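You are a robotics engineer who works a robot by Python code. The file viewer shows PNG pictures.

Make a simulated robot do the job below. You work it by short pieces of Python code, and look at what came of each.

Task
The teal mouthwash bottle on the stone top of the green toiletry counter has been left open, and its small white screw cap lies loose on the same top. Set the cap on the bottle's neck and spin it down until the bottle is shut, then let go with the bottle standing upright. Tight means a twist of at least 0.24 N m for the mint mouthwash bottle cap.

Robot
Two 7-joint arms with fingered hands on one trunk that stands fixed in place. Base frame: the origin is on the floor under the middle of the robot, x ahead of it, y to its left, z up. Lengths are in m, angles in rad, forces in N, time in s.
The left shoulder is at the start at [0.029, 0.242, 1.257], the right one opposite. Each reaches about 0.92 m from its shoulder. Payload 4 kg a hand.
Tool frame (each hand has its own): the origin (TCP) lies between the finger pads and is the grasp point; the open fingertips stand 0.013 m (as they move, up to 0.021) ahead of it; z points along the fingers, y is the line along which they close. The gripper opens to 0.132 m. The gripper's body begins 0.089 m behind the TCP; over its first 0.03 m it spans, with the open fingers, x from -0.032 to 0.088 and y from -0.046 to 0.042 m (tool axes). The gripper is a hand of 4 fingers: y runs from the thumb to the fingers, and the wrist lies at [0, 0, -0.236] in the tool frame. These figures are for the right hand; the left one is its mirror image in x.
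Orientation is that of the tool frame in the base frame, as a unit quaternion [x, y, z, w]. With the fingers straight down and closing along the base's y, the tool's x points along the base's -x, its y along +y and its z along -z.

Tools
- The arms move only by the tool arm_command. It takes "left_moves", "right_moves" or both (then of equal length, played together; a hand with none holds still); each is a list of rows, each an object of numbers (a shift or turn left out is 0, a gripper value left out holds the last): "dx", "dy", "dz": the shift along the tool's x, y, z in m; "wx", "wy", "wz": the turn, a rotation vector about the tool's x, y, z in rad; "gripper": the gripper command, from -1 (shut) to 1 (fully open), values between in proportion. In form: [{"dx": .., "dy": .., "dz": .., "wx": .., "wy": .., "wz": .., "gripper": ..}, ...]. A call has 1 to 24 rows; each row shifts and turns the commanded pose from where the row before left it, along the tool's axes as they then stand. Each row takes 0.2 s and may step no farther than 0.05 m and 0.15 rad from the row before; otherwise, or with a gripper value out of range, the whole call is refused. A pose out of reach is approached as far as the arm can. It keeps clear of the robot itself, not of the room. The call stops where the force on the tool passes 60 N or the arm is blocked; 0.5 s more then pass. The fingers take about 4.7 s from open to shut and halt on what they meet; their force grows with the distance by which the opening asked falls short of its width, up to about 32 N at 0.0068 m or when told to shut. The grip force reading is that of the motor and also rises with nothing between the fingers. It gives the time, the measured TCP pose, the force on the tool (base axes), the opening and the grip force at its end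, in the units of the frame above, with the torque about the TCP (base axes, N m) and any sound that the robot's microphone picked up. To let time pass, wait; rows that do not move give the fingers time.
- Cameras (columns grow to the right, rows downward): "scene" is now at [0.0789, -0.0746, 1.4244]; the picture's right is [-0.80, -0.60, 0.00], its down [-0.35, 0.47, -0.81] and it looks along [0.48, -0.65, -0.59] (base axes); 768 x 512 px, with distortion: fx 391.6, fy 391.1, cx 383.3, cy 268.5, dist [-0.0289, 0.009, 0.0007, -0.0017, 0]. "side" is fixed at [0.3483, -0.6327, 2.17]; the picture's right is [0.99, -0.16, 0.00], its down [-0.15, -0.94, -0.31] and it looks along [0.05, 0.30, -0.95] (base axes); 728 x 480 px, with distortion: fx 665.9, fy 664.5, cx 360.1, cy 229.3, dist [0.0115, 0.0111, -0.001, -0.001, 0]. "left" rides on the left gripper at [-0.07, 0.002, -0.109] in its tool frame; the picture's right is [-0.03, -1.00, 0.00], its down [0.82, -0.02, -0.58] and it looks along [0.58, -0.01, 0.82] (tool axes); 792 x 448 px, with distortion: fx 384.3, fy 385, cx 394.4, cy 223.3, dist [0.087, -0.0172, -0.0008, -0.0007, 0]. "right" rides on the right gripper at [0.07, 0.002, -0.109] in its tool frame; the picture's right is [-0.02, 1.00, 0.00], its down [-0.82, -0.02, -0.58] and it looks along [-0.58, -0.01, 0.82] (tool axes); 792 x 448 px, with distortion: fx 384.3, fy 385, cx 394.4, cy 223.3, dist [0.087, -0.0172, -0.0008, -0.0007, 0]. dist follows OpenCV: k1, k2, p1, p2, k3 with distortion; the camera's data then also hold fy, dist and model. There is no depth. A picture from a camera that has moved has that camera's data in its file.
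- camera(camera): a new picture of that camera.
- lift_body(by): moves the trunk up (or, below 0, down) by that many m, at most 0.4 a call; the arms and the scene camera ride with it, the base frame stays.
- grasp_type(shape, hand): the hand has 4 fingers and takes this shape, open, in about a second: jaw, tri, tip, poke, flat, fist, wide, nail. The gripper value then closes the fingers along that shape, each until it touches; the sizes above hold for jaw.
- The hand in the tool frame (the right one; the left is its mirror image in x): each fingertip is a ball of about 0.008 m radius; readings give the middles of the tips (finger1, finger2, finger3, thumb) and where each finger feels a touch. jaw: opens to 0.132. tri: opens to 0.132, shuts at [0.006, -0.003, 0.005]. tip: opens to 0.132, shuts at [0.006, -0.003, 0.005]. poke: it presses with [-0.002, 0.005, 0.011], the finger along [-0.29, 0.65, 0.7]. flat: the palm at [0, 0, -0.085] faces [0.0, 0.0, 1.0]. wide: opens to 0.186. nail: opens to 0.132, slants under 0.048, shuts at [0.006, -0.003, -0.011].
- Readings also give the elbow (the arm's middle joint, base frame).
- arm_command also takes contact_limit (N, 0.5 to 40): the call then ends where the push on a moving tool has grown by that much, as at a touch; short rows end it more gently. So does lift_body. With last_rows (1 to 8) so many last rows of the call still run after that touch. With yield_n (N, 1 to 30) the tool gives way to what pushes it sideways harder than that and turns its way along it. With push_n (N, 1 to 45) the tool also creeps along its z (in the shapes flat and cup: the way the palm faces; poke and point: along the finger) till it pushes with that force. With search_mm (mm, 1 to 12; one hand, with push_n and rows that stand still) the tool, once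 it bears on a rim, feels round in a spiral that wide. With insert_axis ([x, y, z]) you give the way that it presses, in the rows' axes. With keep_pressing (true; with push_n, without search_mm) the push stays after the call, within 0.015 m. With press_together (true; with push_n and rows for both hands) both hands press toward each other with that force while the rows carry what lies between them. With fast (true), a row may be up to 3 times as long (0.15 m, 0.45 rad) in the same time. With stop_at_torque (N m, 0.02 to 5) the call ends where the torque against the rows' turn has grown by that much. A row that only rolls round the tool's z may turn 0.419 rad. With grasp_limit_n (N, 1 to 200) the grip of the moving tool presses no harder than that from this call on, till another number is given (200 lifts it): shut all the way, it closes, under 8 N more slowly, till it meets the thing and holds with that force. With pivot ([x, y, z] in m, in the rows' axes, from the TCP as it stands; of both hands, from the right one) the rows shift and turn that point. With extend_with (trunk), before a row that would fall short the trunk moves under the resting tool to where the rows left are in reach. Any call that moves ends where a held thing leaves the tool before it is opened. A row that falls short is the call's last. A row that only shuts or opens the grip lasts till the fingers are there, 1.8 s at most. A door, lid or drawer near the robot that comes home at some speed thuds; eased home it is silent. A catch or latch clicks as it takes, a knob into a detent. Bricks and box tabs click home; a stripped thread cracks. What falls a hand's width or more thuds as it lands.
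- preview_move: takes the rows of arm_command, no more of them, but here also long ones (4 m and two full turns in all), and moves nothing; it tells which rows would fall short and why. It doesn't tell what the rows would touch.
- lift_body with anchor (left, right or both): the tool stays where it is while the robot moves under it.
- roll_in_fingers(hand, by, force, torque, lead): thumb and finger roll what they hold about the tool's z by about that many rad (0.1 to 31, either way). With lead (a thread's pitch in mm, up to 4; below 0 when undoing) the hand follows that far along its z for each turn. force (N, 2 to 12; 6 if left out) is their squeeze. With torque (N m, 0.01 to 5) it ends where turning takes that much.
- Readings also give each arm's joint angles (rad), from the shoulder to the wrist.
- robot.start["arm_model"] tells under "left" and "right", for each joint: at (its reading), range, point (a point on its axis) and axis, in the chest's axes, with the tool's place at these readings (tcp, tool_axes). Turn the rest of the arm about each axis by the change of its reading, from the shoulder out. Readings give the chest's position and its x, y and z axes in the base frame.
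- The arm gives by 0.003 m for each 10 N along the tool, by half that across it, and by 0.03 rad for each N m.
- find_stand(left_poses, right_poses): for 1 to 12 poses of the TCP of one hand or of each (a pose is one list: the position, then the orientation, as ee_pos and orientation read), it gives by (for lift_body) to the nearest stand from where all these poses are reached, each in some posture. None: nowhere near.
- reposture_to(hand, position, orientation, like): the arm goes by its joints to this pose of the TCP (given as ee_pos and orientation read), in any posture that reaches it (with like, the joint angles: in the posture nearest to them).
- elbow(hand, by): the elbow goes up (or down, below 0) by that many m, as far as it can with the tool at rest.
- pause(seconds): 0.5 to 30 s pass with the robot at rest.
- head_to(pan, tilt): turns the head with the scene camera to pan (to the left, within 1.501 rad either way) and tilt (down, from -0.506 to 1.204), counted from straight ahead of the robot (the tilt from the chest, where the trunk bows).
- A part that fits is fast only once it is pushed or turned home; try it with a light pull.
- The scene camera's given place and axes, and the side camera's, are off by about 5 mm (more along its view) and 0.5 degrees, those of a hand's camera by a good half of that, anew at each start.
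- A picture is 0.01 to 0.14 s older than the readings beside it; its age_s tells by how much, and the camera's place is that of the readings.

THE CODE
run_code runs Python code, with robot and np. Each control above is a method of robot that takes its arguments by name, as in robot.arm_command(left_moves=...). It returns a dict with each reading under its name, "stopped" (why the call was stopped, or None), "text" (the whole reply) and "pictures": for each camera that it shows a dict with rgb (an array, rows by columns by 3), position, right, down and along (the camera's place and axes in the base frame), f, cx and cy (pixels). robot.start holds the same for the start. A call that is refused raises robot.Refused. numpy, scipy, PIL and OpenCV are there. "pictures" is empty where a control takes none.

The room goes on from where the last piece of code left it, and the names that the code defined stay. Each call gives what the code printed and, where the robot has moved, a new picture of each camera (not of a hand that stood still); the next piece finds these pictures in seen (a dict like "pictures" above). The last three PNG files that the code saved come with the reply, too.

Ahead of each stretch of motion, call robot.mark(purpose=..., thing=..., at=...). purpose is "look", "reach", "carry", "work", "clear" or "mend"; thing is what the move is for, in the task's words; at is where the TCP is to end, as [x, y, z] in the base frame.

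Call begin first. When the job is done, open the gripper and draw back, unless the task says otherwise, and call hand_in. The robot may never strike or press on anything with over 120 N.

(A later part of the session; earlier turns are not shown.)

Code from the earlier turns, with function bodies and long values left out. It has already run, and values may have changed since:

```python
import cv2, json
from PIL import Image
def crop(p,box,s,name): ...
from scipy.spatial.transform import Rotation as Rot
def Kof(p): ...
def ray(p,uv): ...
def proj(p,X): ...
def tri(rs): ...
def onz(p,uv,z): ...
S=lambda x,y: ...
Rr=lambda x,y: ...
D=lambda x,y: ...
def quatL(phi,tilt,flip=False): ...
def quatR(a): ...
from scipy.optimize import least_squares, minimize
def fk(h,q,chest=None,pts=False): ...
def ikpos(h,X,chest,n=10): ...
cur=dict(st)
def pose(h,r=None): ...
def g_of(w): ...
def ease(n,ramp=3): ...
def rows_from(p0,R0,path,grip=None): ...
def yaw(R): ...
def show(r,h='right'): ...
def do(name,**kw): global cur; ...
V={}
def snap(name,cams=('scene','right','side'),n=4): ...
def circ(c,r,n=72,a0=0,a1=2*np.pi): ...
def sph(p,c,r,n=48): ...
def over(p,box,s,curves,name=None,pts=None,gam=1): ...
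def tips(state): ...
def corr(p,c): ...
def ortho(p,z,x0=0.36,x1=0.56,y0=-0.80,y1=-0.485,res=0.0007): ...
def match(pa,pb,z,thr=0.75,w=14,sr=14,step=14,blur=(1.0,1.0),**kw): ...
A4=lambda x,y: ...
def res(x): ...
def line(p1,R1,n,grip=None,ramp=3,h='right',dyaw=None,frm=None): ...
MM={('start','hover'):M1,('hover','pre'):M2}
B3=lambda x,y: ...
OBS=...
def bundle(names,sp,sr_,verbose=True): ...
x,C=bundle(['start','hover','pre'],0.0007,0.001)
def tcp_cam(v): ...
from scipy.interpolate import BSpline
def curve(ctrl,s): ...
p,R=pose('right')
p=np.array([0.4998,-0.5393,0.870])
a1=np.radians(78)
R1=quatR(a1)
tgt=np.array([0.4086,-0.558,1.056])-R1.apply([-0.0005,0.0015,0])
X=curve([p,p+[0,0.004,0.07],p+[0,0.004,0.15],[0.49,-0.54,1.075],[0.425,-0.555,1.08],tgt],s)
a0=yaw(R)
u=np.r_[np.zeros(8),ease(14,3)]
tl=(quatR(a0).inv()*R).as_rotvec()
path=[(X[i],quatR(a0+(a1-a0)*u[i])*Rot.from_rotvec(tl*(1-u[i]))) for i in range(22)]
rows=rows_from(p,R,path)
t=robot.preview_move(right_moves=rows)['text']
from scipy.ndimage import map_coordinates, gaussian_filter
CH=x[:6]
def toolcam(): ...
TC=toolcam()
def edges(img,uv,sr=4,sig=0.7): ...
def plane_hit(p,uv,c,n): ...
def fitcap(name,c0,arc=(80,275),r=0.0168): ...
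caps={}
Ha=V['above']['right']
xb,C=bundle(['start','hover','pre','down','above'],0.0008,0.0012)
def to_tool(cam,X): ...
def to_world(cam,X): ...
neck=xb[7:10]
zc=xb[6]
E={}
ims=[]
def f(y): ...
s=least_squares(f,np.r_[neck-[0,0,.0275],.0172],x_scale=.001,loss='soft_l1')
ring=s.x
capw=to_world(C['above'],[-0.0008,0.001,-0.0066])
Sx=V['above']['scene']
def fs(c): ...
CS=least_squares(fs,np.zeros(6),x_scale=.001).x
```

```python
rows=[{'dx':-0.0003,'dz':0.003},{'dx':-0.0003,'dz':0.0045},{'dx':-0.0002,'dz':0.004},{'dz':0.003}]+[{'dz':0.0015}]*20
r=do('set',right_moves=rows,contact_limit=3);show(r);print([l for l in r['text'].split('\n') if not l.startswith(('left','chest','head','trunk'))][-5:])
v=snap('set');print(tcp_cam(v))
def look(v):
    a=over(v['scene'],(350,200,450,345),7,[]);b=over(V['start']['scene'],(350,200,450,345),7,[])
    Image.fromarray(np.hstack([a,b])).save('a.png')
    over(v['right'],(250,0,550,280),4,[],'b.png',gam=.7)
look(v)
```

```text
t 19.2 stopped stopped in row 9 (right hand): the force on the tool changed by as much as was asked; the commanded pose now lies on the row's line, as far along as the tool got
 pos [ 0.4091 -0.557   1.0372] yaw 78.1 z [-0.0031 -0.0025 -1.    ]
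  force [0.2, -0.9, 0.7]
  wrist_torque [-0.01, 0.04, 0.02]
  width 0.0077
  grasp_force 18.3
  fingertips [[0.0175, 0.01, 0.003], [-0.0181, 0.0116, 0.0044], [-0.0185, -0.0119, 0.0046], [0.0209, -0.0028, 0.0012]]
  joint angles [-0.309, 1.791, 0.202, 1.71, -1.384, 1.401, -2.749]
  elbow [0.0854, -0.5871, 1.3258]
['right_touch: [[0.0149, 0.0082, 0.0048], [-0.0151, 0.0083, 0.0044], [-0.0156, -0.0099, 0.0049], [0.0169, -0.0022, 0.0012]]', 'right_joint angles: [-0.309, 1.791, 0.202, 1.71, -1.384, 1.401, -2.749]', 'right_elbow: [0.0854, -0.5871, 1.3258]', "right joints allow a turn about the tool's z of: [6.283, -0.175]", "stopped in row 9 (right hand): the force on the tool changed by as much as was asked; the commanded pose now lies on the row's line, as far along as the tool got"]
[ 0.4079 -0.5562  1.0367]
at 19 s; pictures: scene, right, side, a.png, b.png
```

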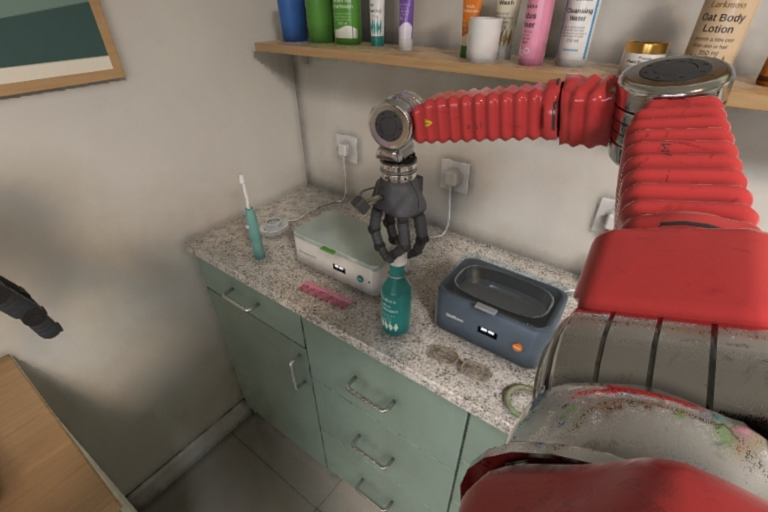

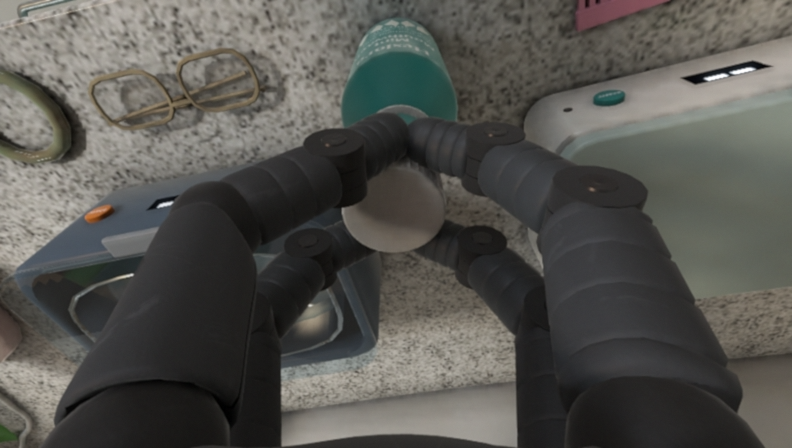

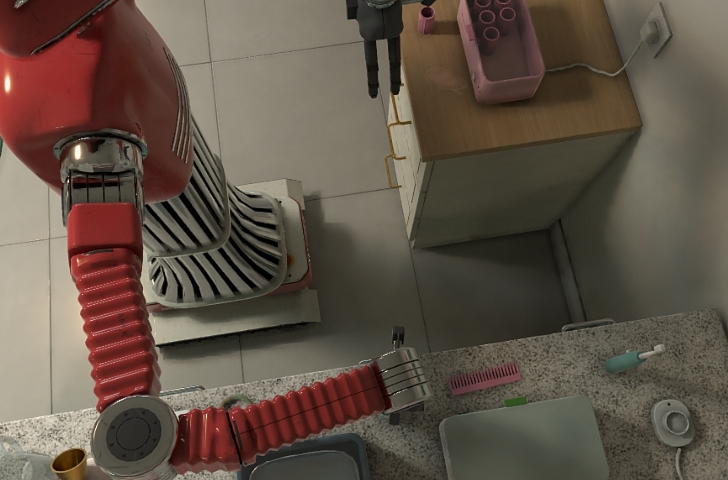

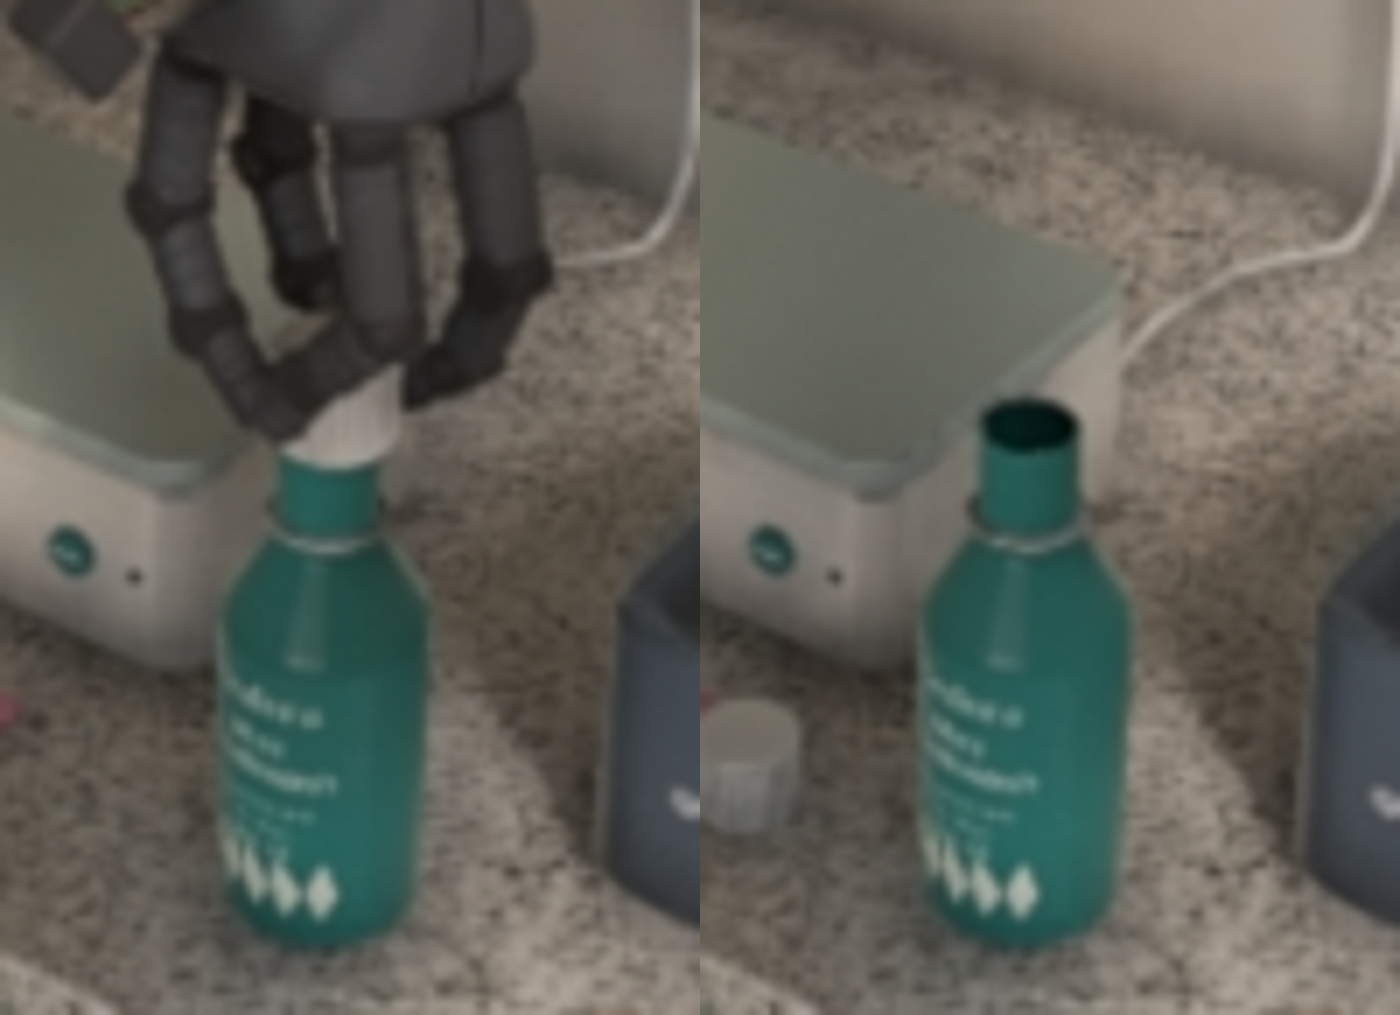

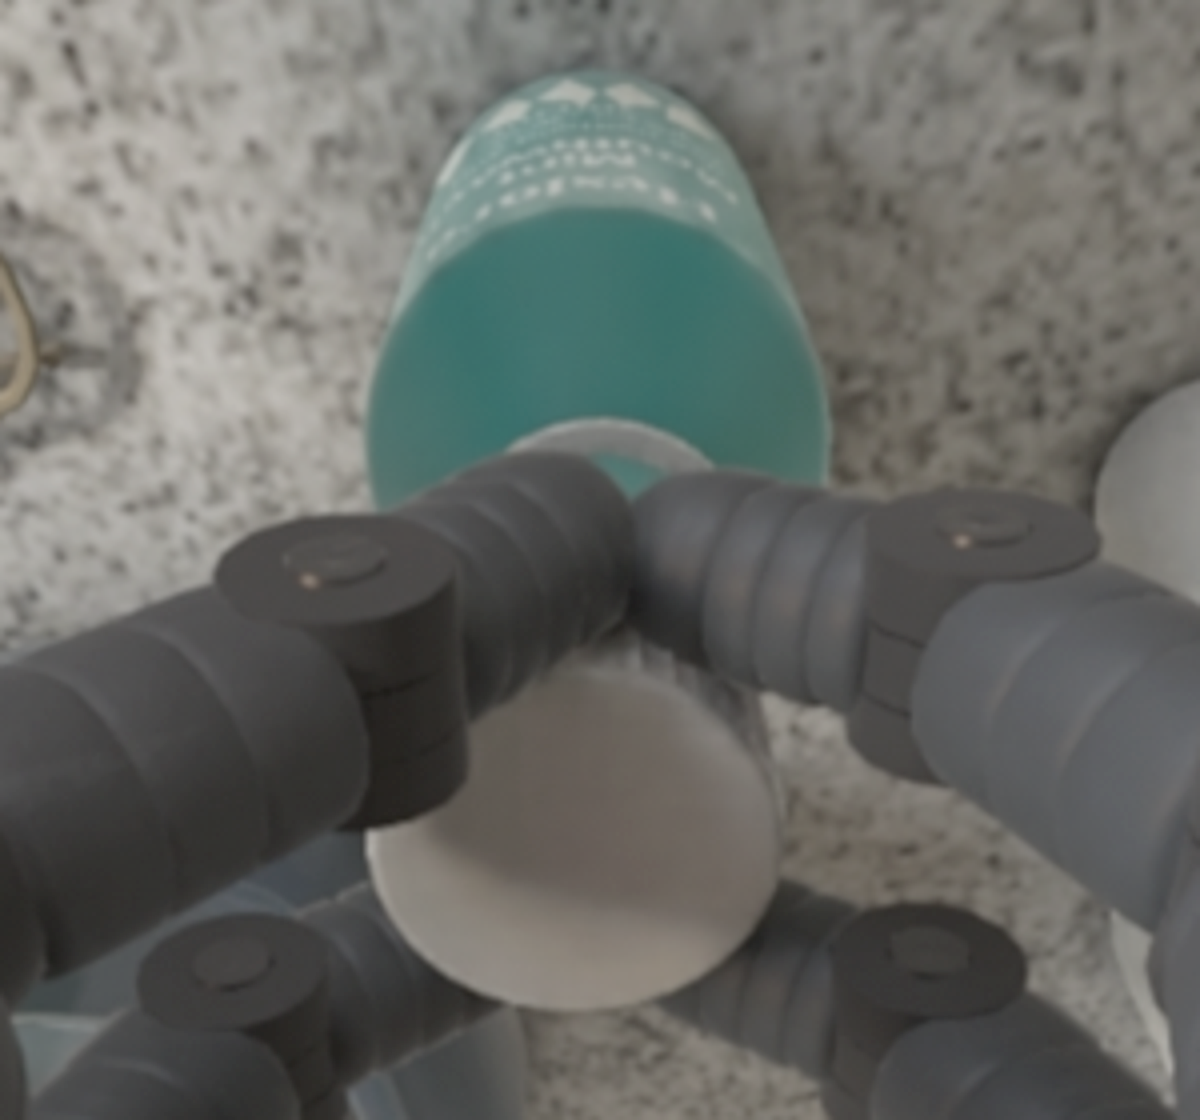

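```python
def locate(name,refs=('above','hover','start')):
    p0=corr(V[name]['right'],xb[:6]);XX=[];UV=[]
    for n in refs:
        q=dict(C[n]);q['rgb']=V[n]['right']['rgb']
        for m in match(q,p0,zc,x0=0.25,x1=0.56,y0=-0.80,y1=-0.475,res=0.0007,blur=(1,1)):
            if m[4]>.95 and np.linalg.norm(m[3])<0.006 and np.linalg.norm(m[2][:2]-neck[:2])>0.04: XX.append(m[2]);UV.append(m[1])
    XX=np.array(XX);UV=np.array(UV)
    s=least_squares(lambda c:np.r_[c[:3]/.0008,c[3:]/.0015,((proj(corr(p0,c),XX)-UV)/.3).ravel()],np.zeros(6),x_scale=.001,loss='cauchy')
    C[name]=corr(p0,s.x);print(name,len(XX),s.x,'med res',np.median(np.abs(s.fun[6:]))*.3,'tcp',to_world(C[name],[0,0,0]),'neck0 in tool',to_tool(C[name],neck))
locate('set')
im,caps['set']=fitcap('set',onz(TC,(393,210.5),-0.007))
n='set';uv=proj(C[n],circ(ring[:3],ring[3],40,*np.radians((35,108))));e,w=edges(V[n]['right']['rgb'],uv,3);e=e[w>2]
s=least_squares(lambda y:(np.linalg.norm(plane_hit(C[n],e,ring[:3],np.array([0,0,1.]))[:,:2]-y,axis=1)-ring[3])*3e3,ring[:2],x_scale=.001,loss='soft_l1');print('ring now',s.x,to_tool(C[n],[*s.x,ring[2]]))
q=dict(C[n]);q['rgb']=V[n]['right']['rgb']
over(q,(320,0,480,270),5,[circ(ring[:3],ring[3]),circ(neck,.0138),circ([*neck[:2],zc+.106],.03),circ(to_world(q,caps[n]),.0168),circ(to_world(q,caps[n]+[0,0,.026]),.0168)],'a.png',e,.7)
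Sx=V['set']['scene'];CS=least_squares(fs,np.zeros(6),x_scale=.001).x;capw=to_world(q,caps[n])
a=over(corr(Sx,CS),(378,228,418,288),16,[circ(capw,.0168),circ(capw-[0,0,.026],.0168),circ(neck,.0138),circ(ring[:3],ring[3])],None,gam=1.3)
b=over(Sx,(378,228,418,288),16,[],None,gam=1.3)
Image.fromarray(np.hstack([a,b])).save('b.png')
```

```text
set 177 [-0.0006  0.001   0.0008  0.0009  0.0016 -0.0031] med res 0.04761439648173394 tcp [ 0.4071 -0.5568  1.037 ] neck0 in tool [-0.0013  0.0017  0.0199]
set 60 [-0.0028 -0.0003 -0.0061  0.0779  0.0089] 36.0 | level [-0.0008 -0.0001 -0.0073] 48.8
ring now [ 0.4092 -0.5588] [-0.0013  0.0025  0.0479]
at 19 s; pictures: a.png, b.png
```

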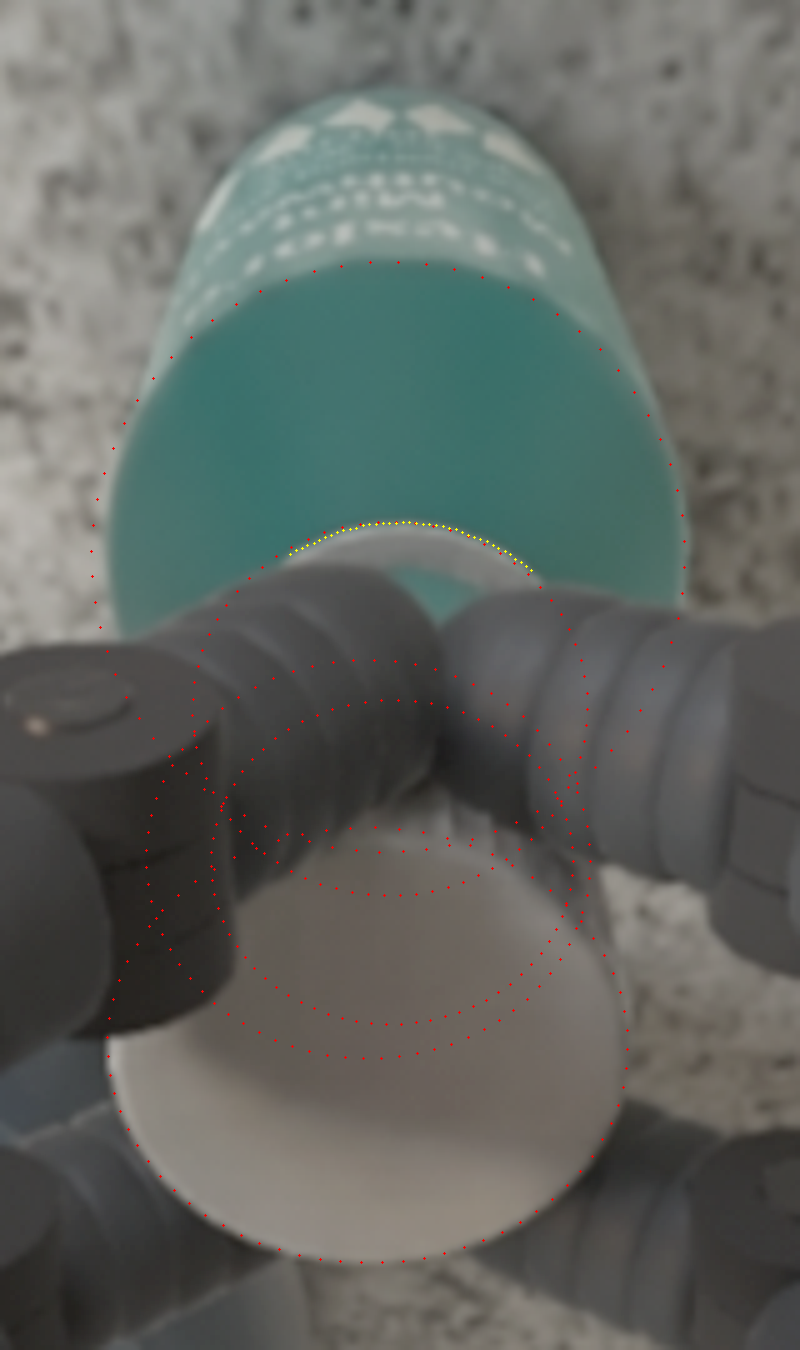

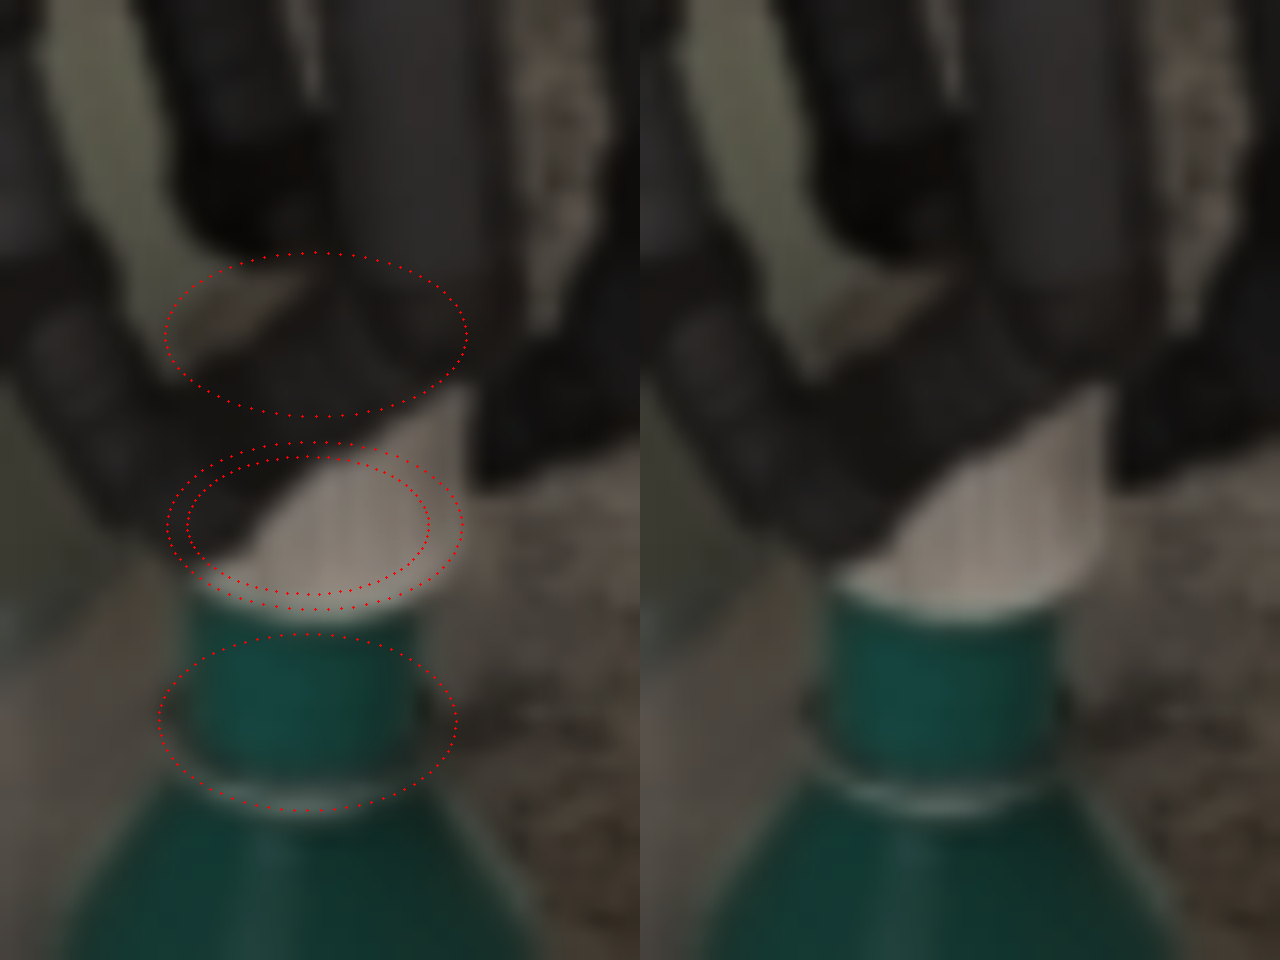

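```python
r=do('adj',right_moves=[{'dz':-0.001},{'dz':-0.0008,'dy':0.0006},{'dy':0.0007}]);show(r)
v=snap('adj');locate('adj')
def check(n,uv0=(394,210.5)):
    global Sx
    im,caps[n]=fitcap(n,onz(TC,uv0,-0.007))
    q=dict(C[n]);q['rgb']=V[n]['right']['rgb']
    over(q,(320,0,480,270),5,[circ(ring[:3],ring[3]),circ(neck,.0138),circ([*neck[:2],zc+.106],.03),circ(to_world(q,caps[n]),.0168),circ(to_world(q,caps[n]+[0,0,.026]),.0168)],'a.png',None,.7)
    Sx=V['start']['scene'];CS=least_squares(fs,np.zeros(6),x_scale=.001).x;capw=to_world(q,caps[n])
    sq=corr(Sx,CS);sq['rgb']=V[n]['scene']['rgb']
    a=over(sq,(378,228,418,288),16,[circ(capw,.0168),circ(capw-[0,0,.026],.0168),circ(neck,.0138),circ(ring[:3],ring[3])],None,gam=1)
    b=over(sq,(378,228,418,288),16,[],None,gam=1)
    Image.fromarray(np.hstack([a,b])).save('b.png')
check('adj')
```

```text
t 20.2 stopped None
 pos [ 0.4087 -0.5578  1.0395] yaw 78.1 z [-0.0031 -0.0025 -1.    ]
  force [-0.1, -0.4, 0.0]
  wrist_torque [-0.01, 0.0, 0.04]
  width 0.0076
  grasp_force 14.0
  fingertips [[0.0175, 0.01, 0.003], [-0.0181, 0.0116, 0.0044], [-0.0185, -0.0134, 0.0038], [0.0209, -0.0028, 0.0012]]
  joint angles [-0.314, 1.796, 0.208, 1.707, -1.377, 1.401, -2.752]
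  elbow [0.0868, -0.5837, 1.327]
adj 171 [-0.001   0.0012  0.0011  0.0002  0.0007 -0.001 ] med res 0.049476077840665766 tcp [ 0.4082 -0.5573  1.0384] neck0 in tool [-0.0011  0.0005  0.0213]
adj 60 [-0.0005  0.     -0.0077  0.0202 -0.012 ] 40.5 | level [-0.0001 -0.0001 -0.0079] 42.8
at 20 s; pictures: scene, side, a.png, b.png
```

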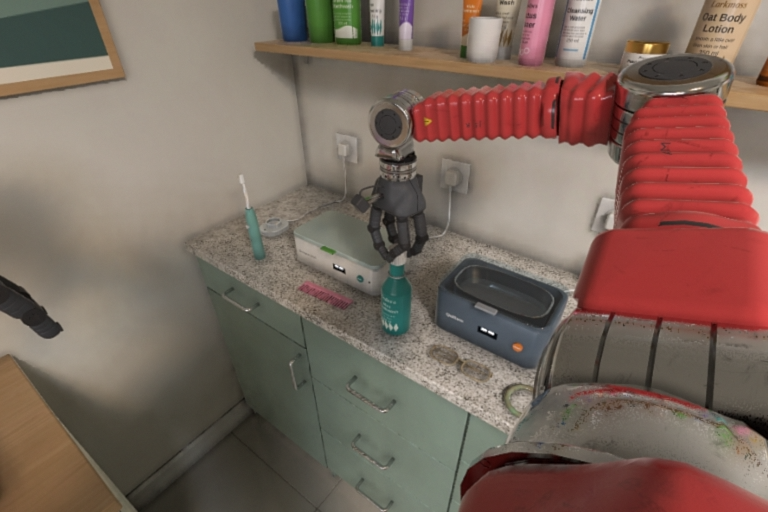

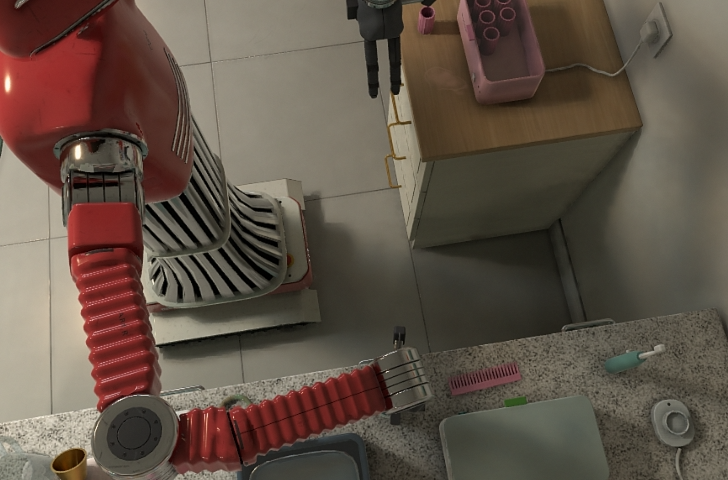

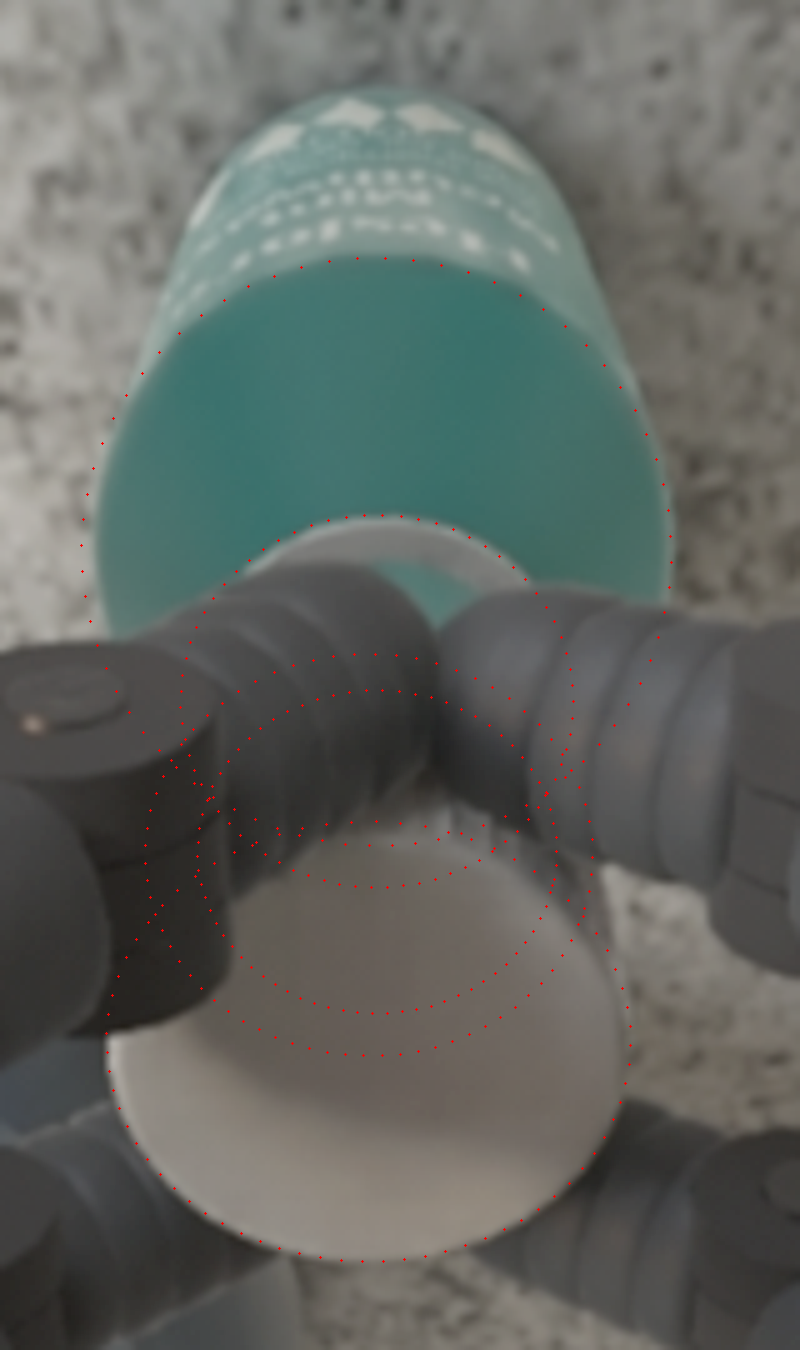

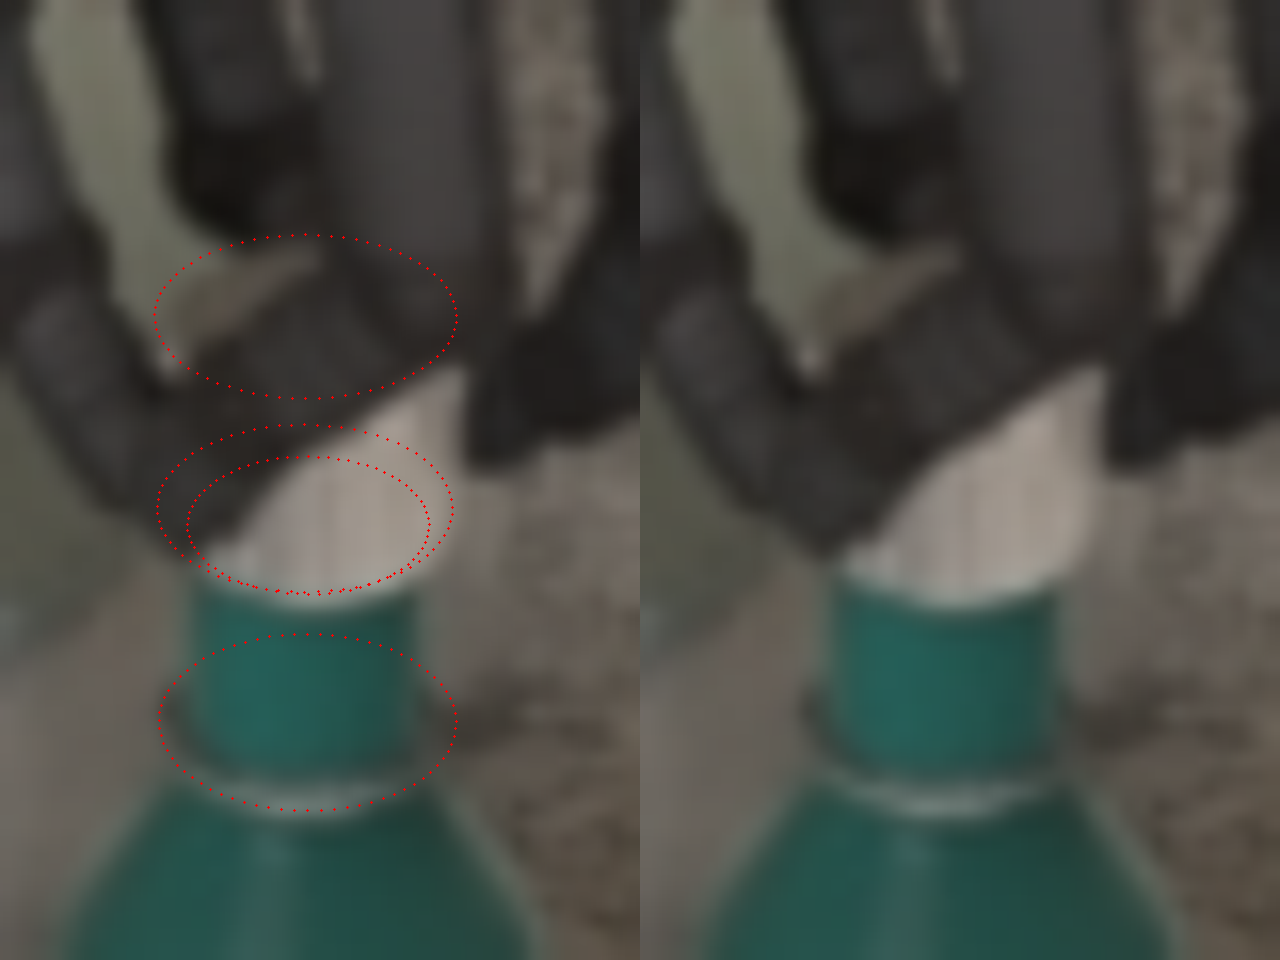

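```python
rows=[{'dy':0.0003,'dz':0.0005},{'dz':0.0008},{'dz':0.0008},{'dz':0.001}]+[{'dz':0.0012}]*20
r=do('set2',right_moves=rows,contact_limit=4);show(r);print([l for l in r['text'].split('\n') if not l.startswith(('left','chest','head','trunk'))][-5:])
v=snap('set2');locate('set2');check('set2')
```

```text
t 22.0 stopped stopped in row 6 (right hand): the force on the tool changed by as much as was asked; the commanded pose now lies on the row's line, as far along as the tool got
 pos [ 0.4087 -0.558   1.0371] yaw 78.1 z [-0.0016 -0.0013 -1.    ]
  force [1.2, -0.1, 1.8]
  wrist_torque [-0.02, 0.0, 0.0]
  width 0.008
  grasp_force 17.3
  fingertips [[0.0175, 0.01, 0.003], [-0.0181, 0.0116, 0.0044], [-0.0185, -0.0134, 0.0038], [0.0209, -0.0028, 0.0012]]
  joint angles [-0.318, 1.796, 0.206, 1.707, -1.381, 1.395, -2.752]
  elbow [0.0873, -0.5871, 1.327]
['right_touch: [[0.0155, 0.0073, 0.005], [-0.0145, 0.0083, 0.0035], [-0.0148, -0.0103, 0.0054], [0.0153, -0.0018, 0.0014]]', 'right_joint angles: [-0.318, 1.796, 0.206, 1.707, -1.381, 1.395, -2.752]', 'right_elbow: [0.0873, -0.5871, 1.327]', "right joints allow a turn about the tool's z of: [6.283, -0.175]", "stopped in row 6 (right hand): the force on the tool changed by as much as was asked; the commanded pose now lies on the row's line, as far along as the tool got"]
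set2 162 [-0.      0.001  -0.     -0.0004  0.0016 -0.0002] med res 0.044603979599216366 tcp [ 0.4084 -0.5574  1.037 ] neck0 in tool [-0.001   0.0003  0.0199]
set2 60 [-0.0012 -0.0001 -0.0073  0.0349 -0.0062] 32.6 | level [-0.0006 -0.0001 -0.0076] 36.7
at 22 s; pictures: scene, side, a.png, b.png
```

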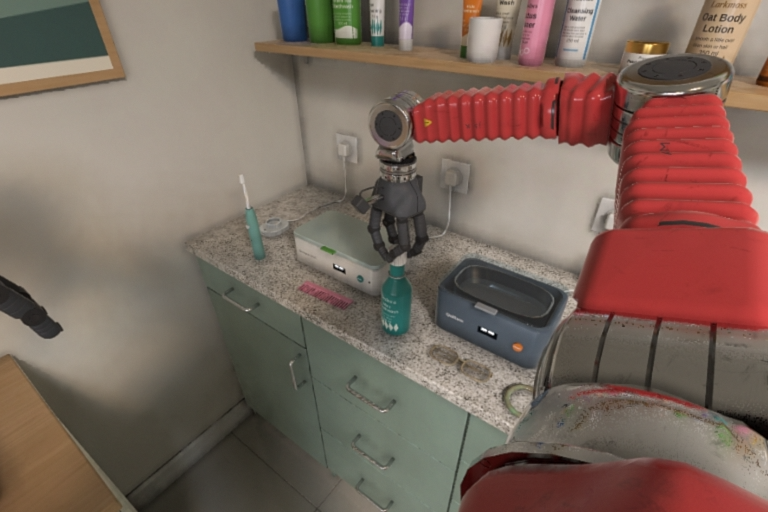

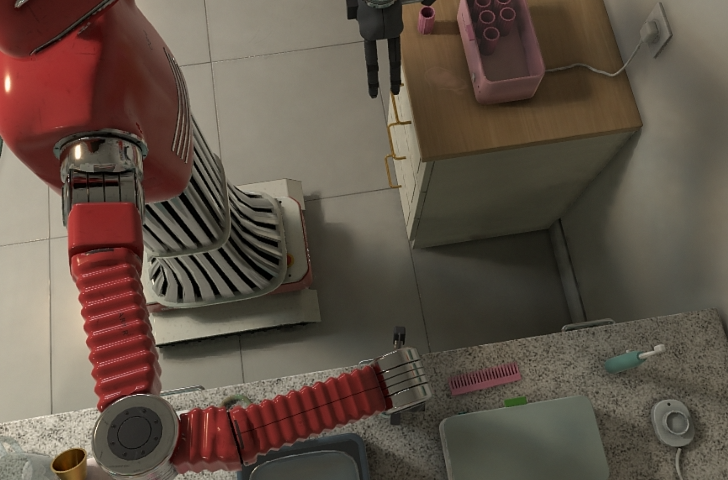

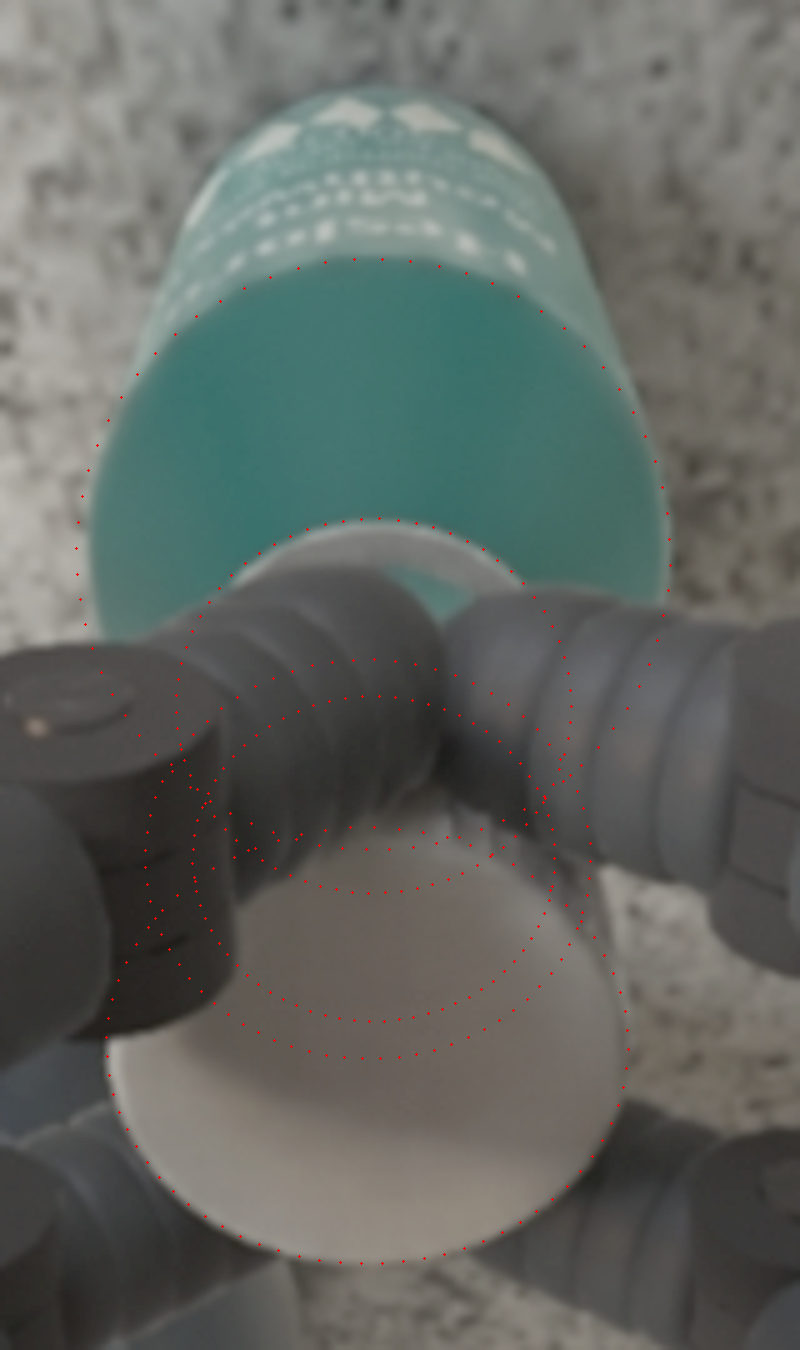

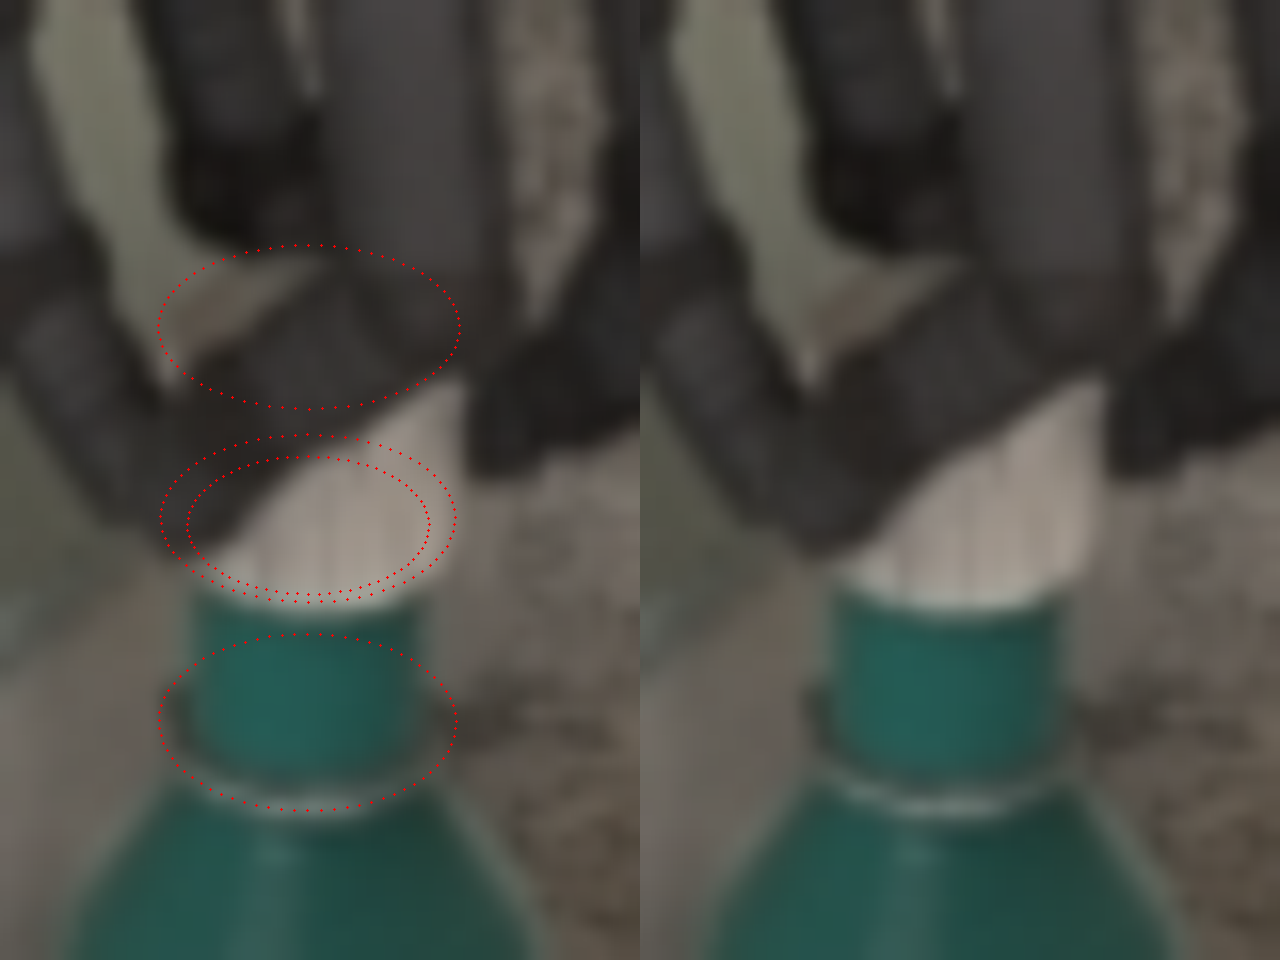

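```python
robot.mark(purpose='work',thing='white screw cap',at=[0.4085,-0.558,1.02])
r=do('push',right_moves=[{}]*5,push_n=5,keep_pressing=True);show(r)
def tail(r,k=5): print([l for l in r['text'].split('\n') if not l.startswith(('left','chest','head','trunk','right_joint','right_elbow'))][-k:])
tail(r)
def feel(n=4):
    global cur
    T=[cur['right_wrist_torque']];F=[]
    for i in range(n):
        r=robot.pause(seconds=0.5);T.append(r['right_wrist_torque']);F.append(r.get('right_mean force',r['right_force']));cur={**cur,**r}
    p,R=pose('right');print('T',np.array(T).T,'\nF',np.mean(F,0),'T',np.mean(T,0),'tool F',R.inv().apply(np.mean(F,0)),'tool T',R.inv().apply(np.mean(T,0)),p)
feel(4)
v=snap('push');locate('push');check('push')
```

```text
t 23.1 stopped None
 pos [ 0.4087 -0.5602  1.0356] yaw 78.1 z [ 0.001  -0.0044 -1.    ]
  force [0.4, -0.2, 5.1]
  wrist_torque [-0.06, -0.01, -0.03]
  width 0.0075
  grasp_force 19.9
  fingertips [[0.0175, 0.01, 0.003], [-0.0182, 0.01, 0.004], [-0.0185, -0.0134, 0.0038], [0.0211, -0.0027, 0.0014]]
  joint angles [-0.316, 1.796, 0.204, 1.707, -1.384, 1.393, -2.752]
  elbow [0.0873, -0.5871, 1.327]
['right_grasp_force: 19.9', 'right_shape: jaw', 'right_fingertips: [[0.0175, 0.01, 0.003], [-0.0182, 0.01, 0.004], [-0.0185, -0.0134, 0.0038], [0.0211, -0.0027, 0.0014]]', 'right_touch: [[0.0146, 0.0062, 0.0059], [-0.0139, 0.0082, 0.0041], [-0.0158, -0.0102, 0.0048], [0.016, -0.0004, 0.0008]]', "right joints allow a turn about the tool's z of: [6.283, -0.175]"]
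T [[-0.06 -0.05 -0.04 -0.02 -0.09]
 [-0.01 -0.01 -0.04 -0.03 -0.03]
 [-0.03 -0.01 -0.03  0.03  0.03]] 
F [0.505  0.5525 4.8725] T [-0.052 -0.024 -0.002] tool F [ 0.6251  0.3889 -4.8744] tool T [-0.0342 -0.0459  0.0021] [ 0.4087 -0.5602  1.0356]
push 175 [-0.001   0.001   0.001   0.0003  0.0026 -0.0032] med res 0.04148422912264493 tcp [ 0.4085 -0.5581  1.0365] neck0 in tool [-0.0003 -0.      0.0194]
push 59 [ 0.0003 -0.0002 -0.0084 -0.0228 -0.0105] 19.6 | level [-0.0003 -0.0003 -0.008 ] 21.5
at 25 s; pictures: scene, side, a.png, b.png
```

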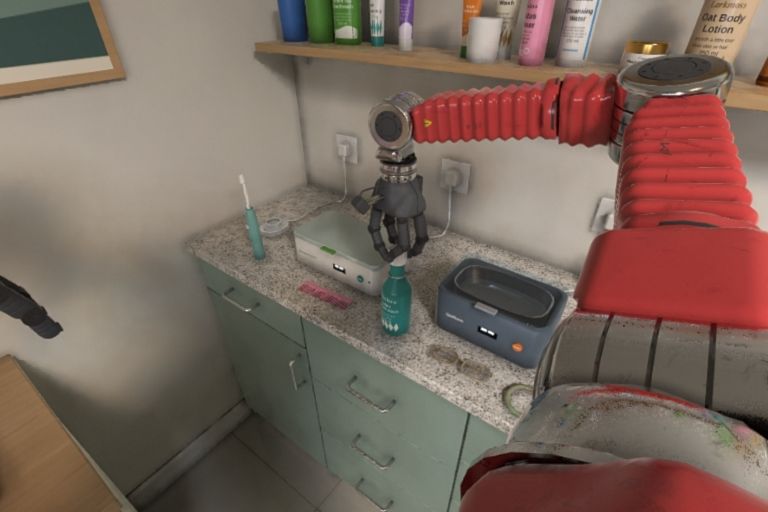

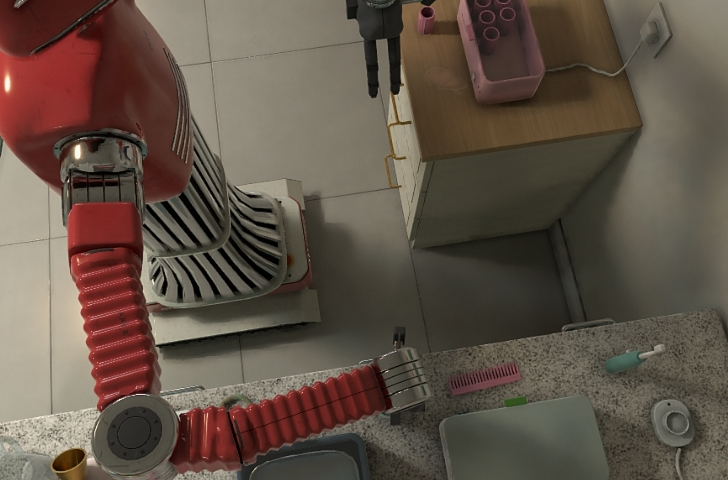

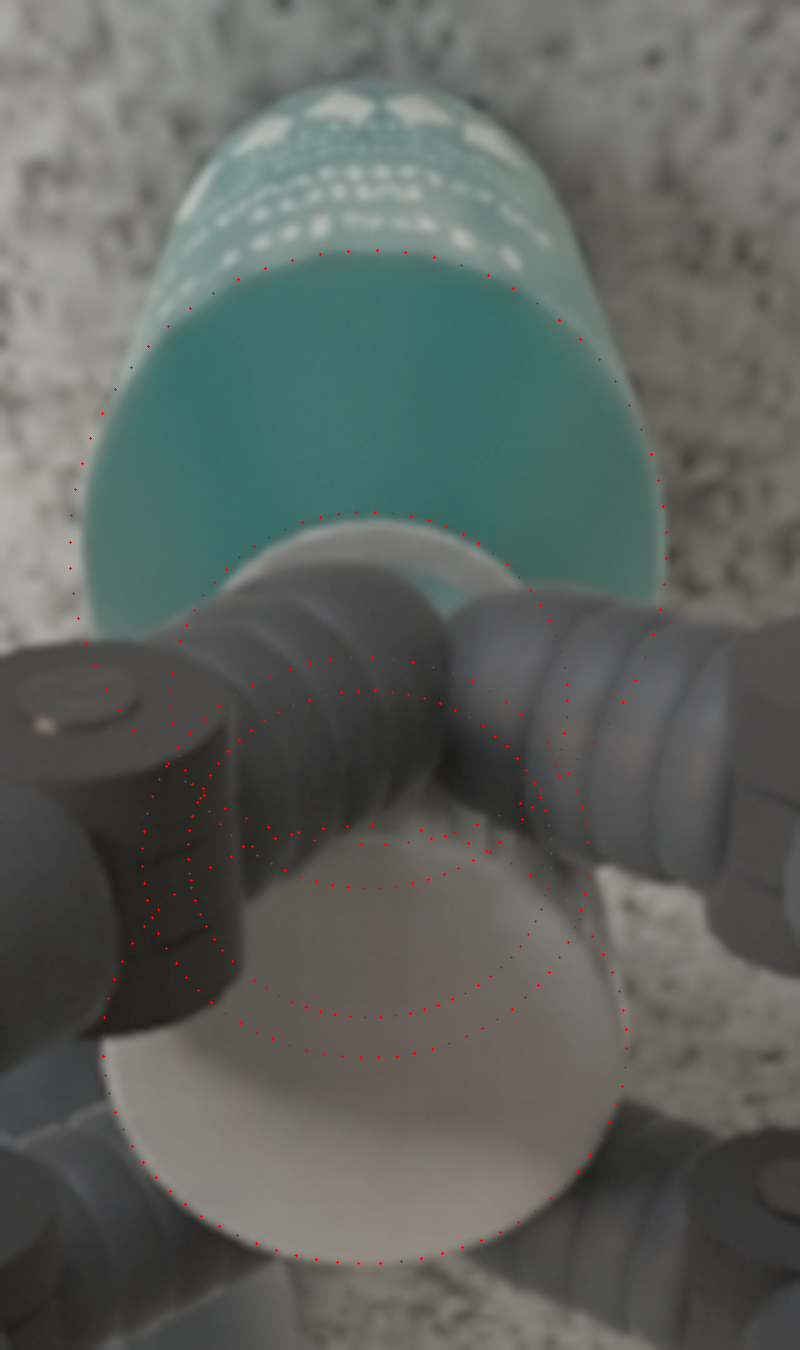

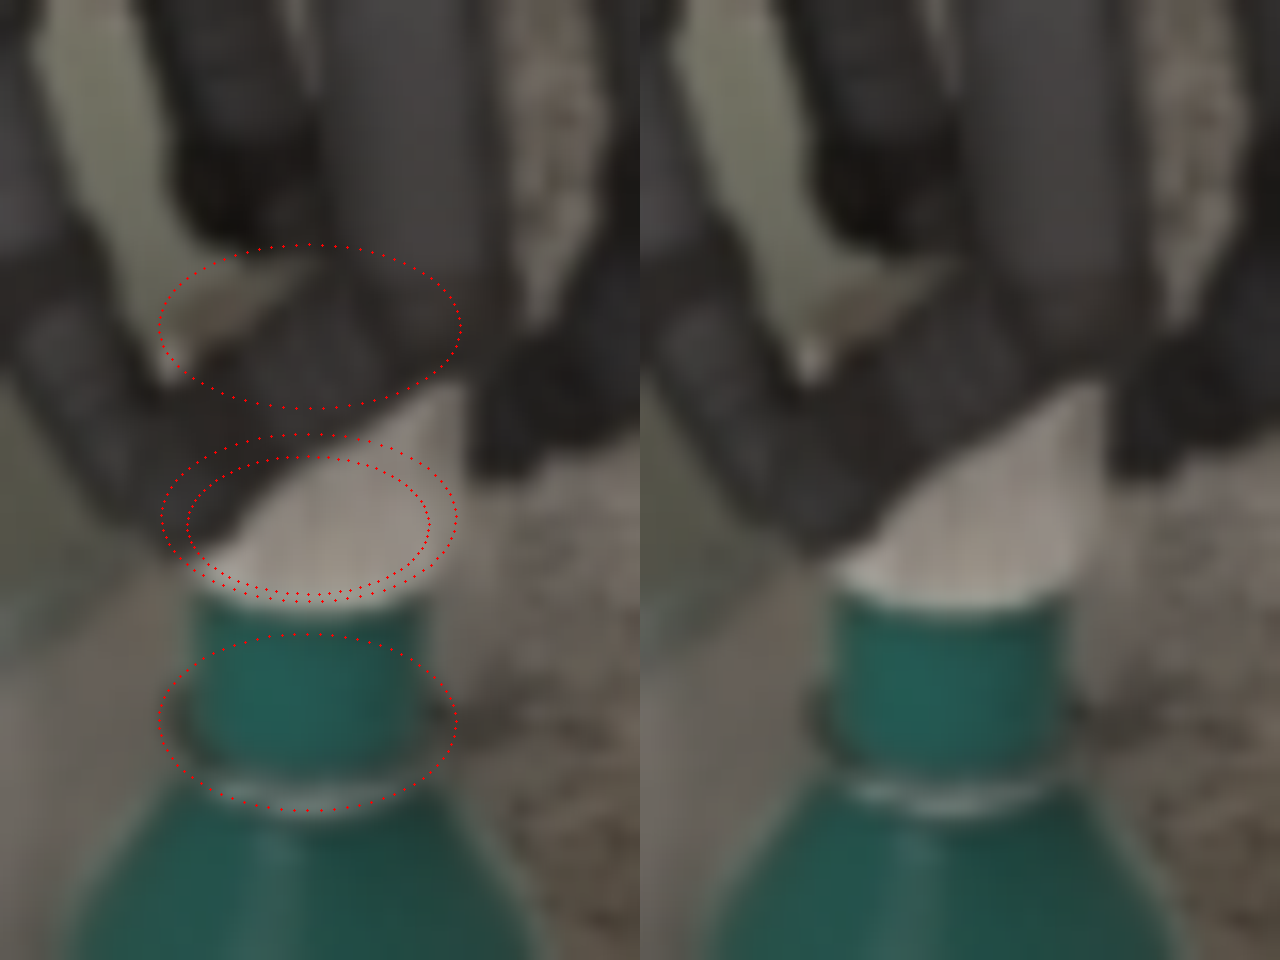

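```python
robot.mark(purpose='carry',thing='white screw cap',at=[0.4085,-0.559,1.02])
r=do('adj2',right_moves=[{'dz':-0.0015},{'dz':-0.001,'dx':-0.0003},{'dx':-0.0005,'dy':0.0002}]);show(r)
v=snap('adj2',cams=('right',),n=2);locate('adj2',refs=('above',))
```

```text
t 25.9 stopped None
 pos [ 0.4079 -0.5586  1.038 ] yaw 78.1 z [-0.0031 -0.0025 -1.    ]
  force [-0.7, -0.1, 0.3]
  wrist_torque [0.03, -0.01, 0.0]
  width 0.0076
  grasp_force 14.1
  fingertips [[0.0175, 0.01, 0.003], [-0.0176, 0.0111, 0.0034], [-0.0185, -0.0134, 0.0038], [0.0204, -0.0033, 0.0023]]
  joint angles [-0.311, 1.794, 0.202, 1.707, -1.384, 1.4, -2.754]
  elbow [0.086, -0.5867, 1.3271]
adj2 128 [-0.001   0.0001  0.0003 -0.0005  0.0012 -0.0022] med res 0.052655892400096604 tcp [ 0.4077 -0.5582  1.0372] neck0 in tool [-0.      0.0007  0.0201]
at 26 s; pictures: scene, side
```

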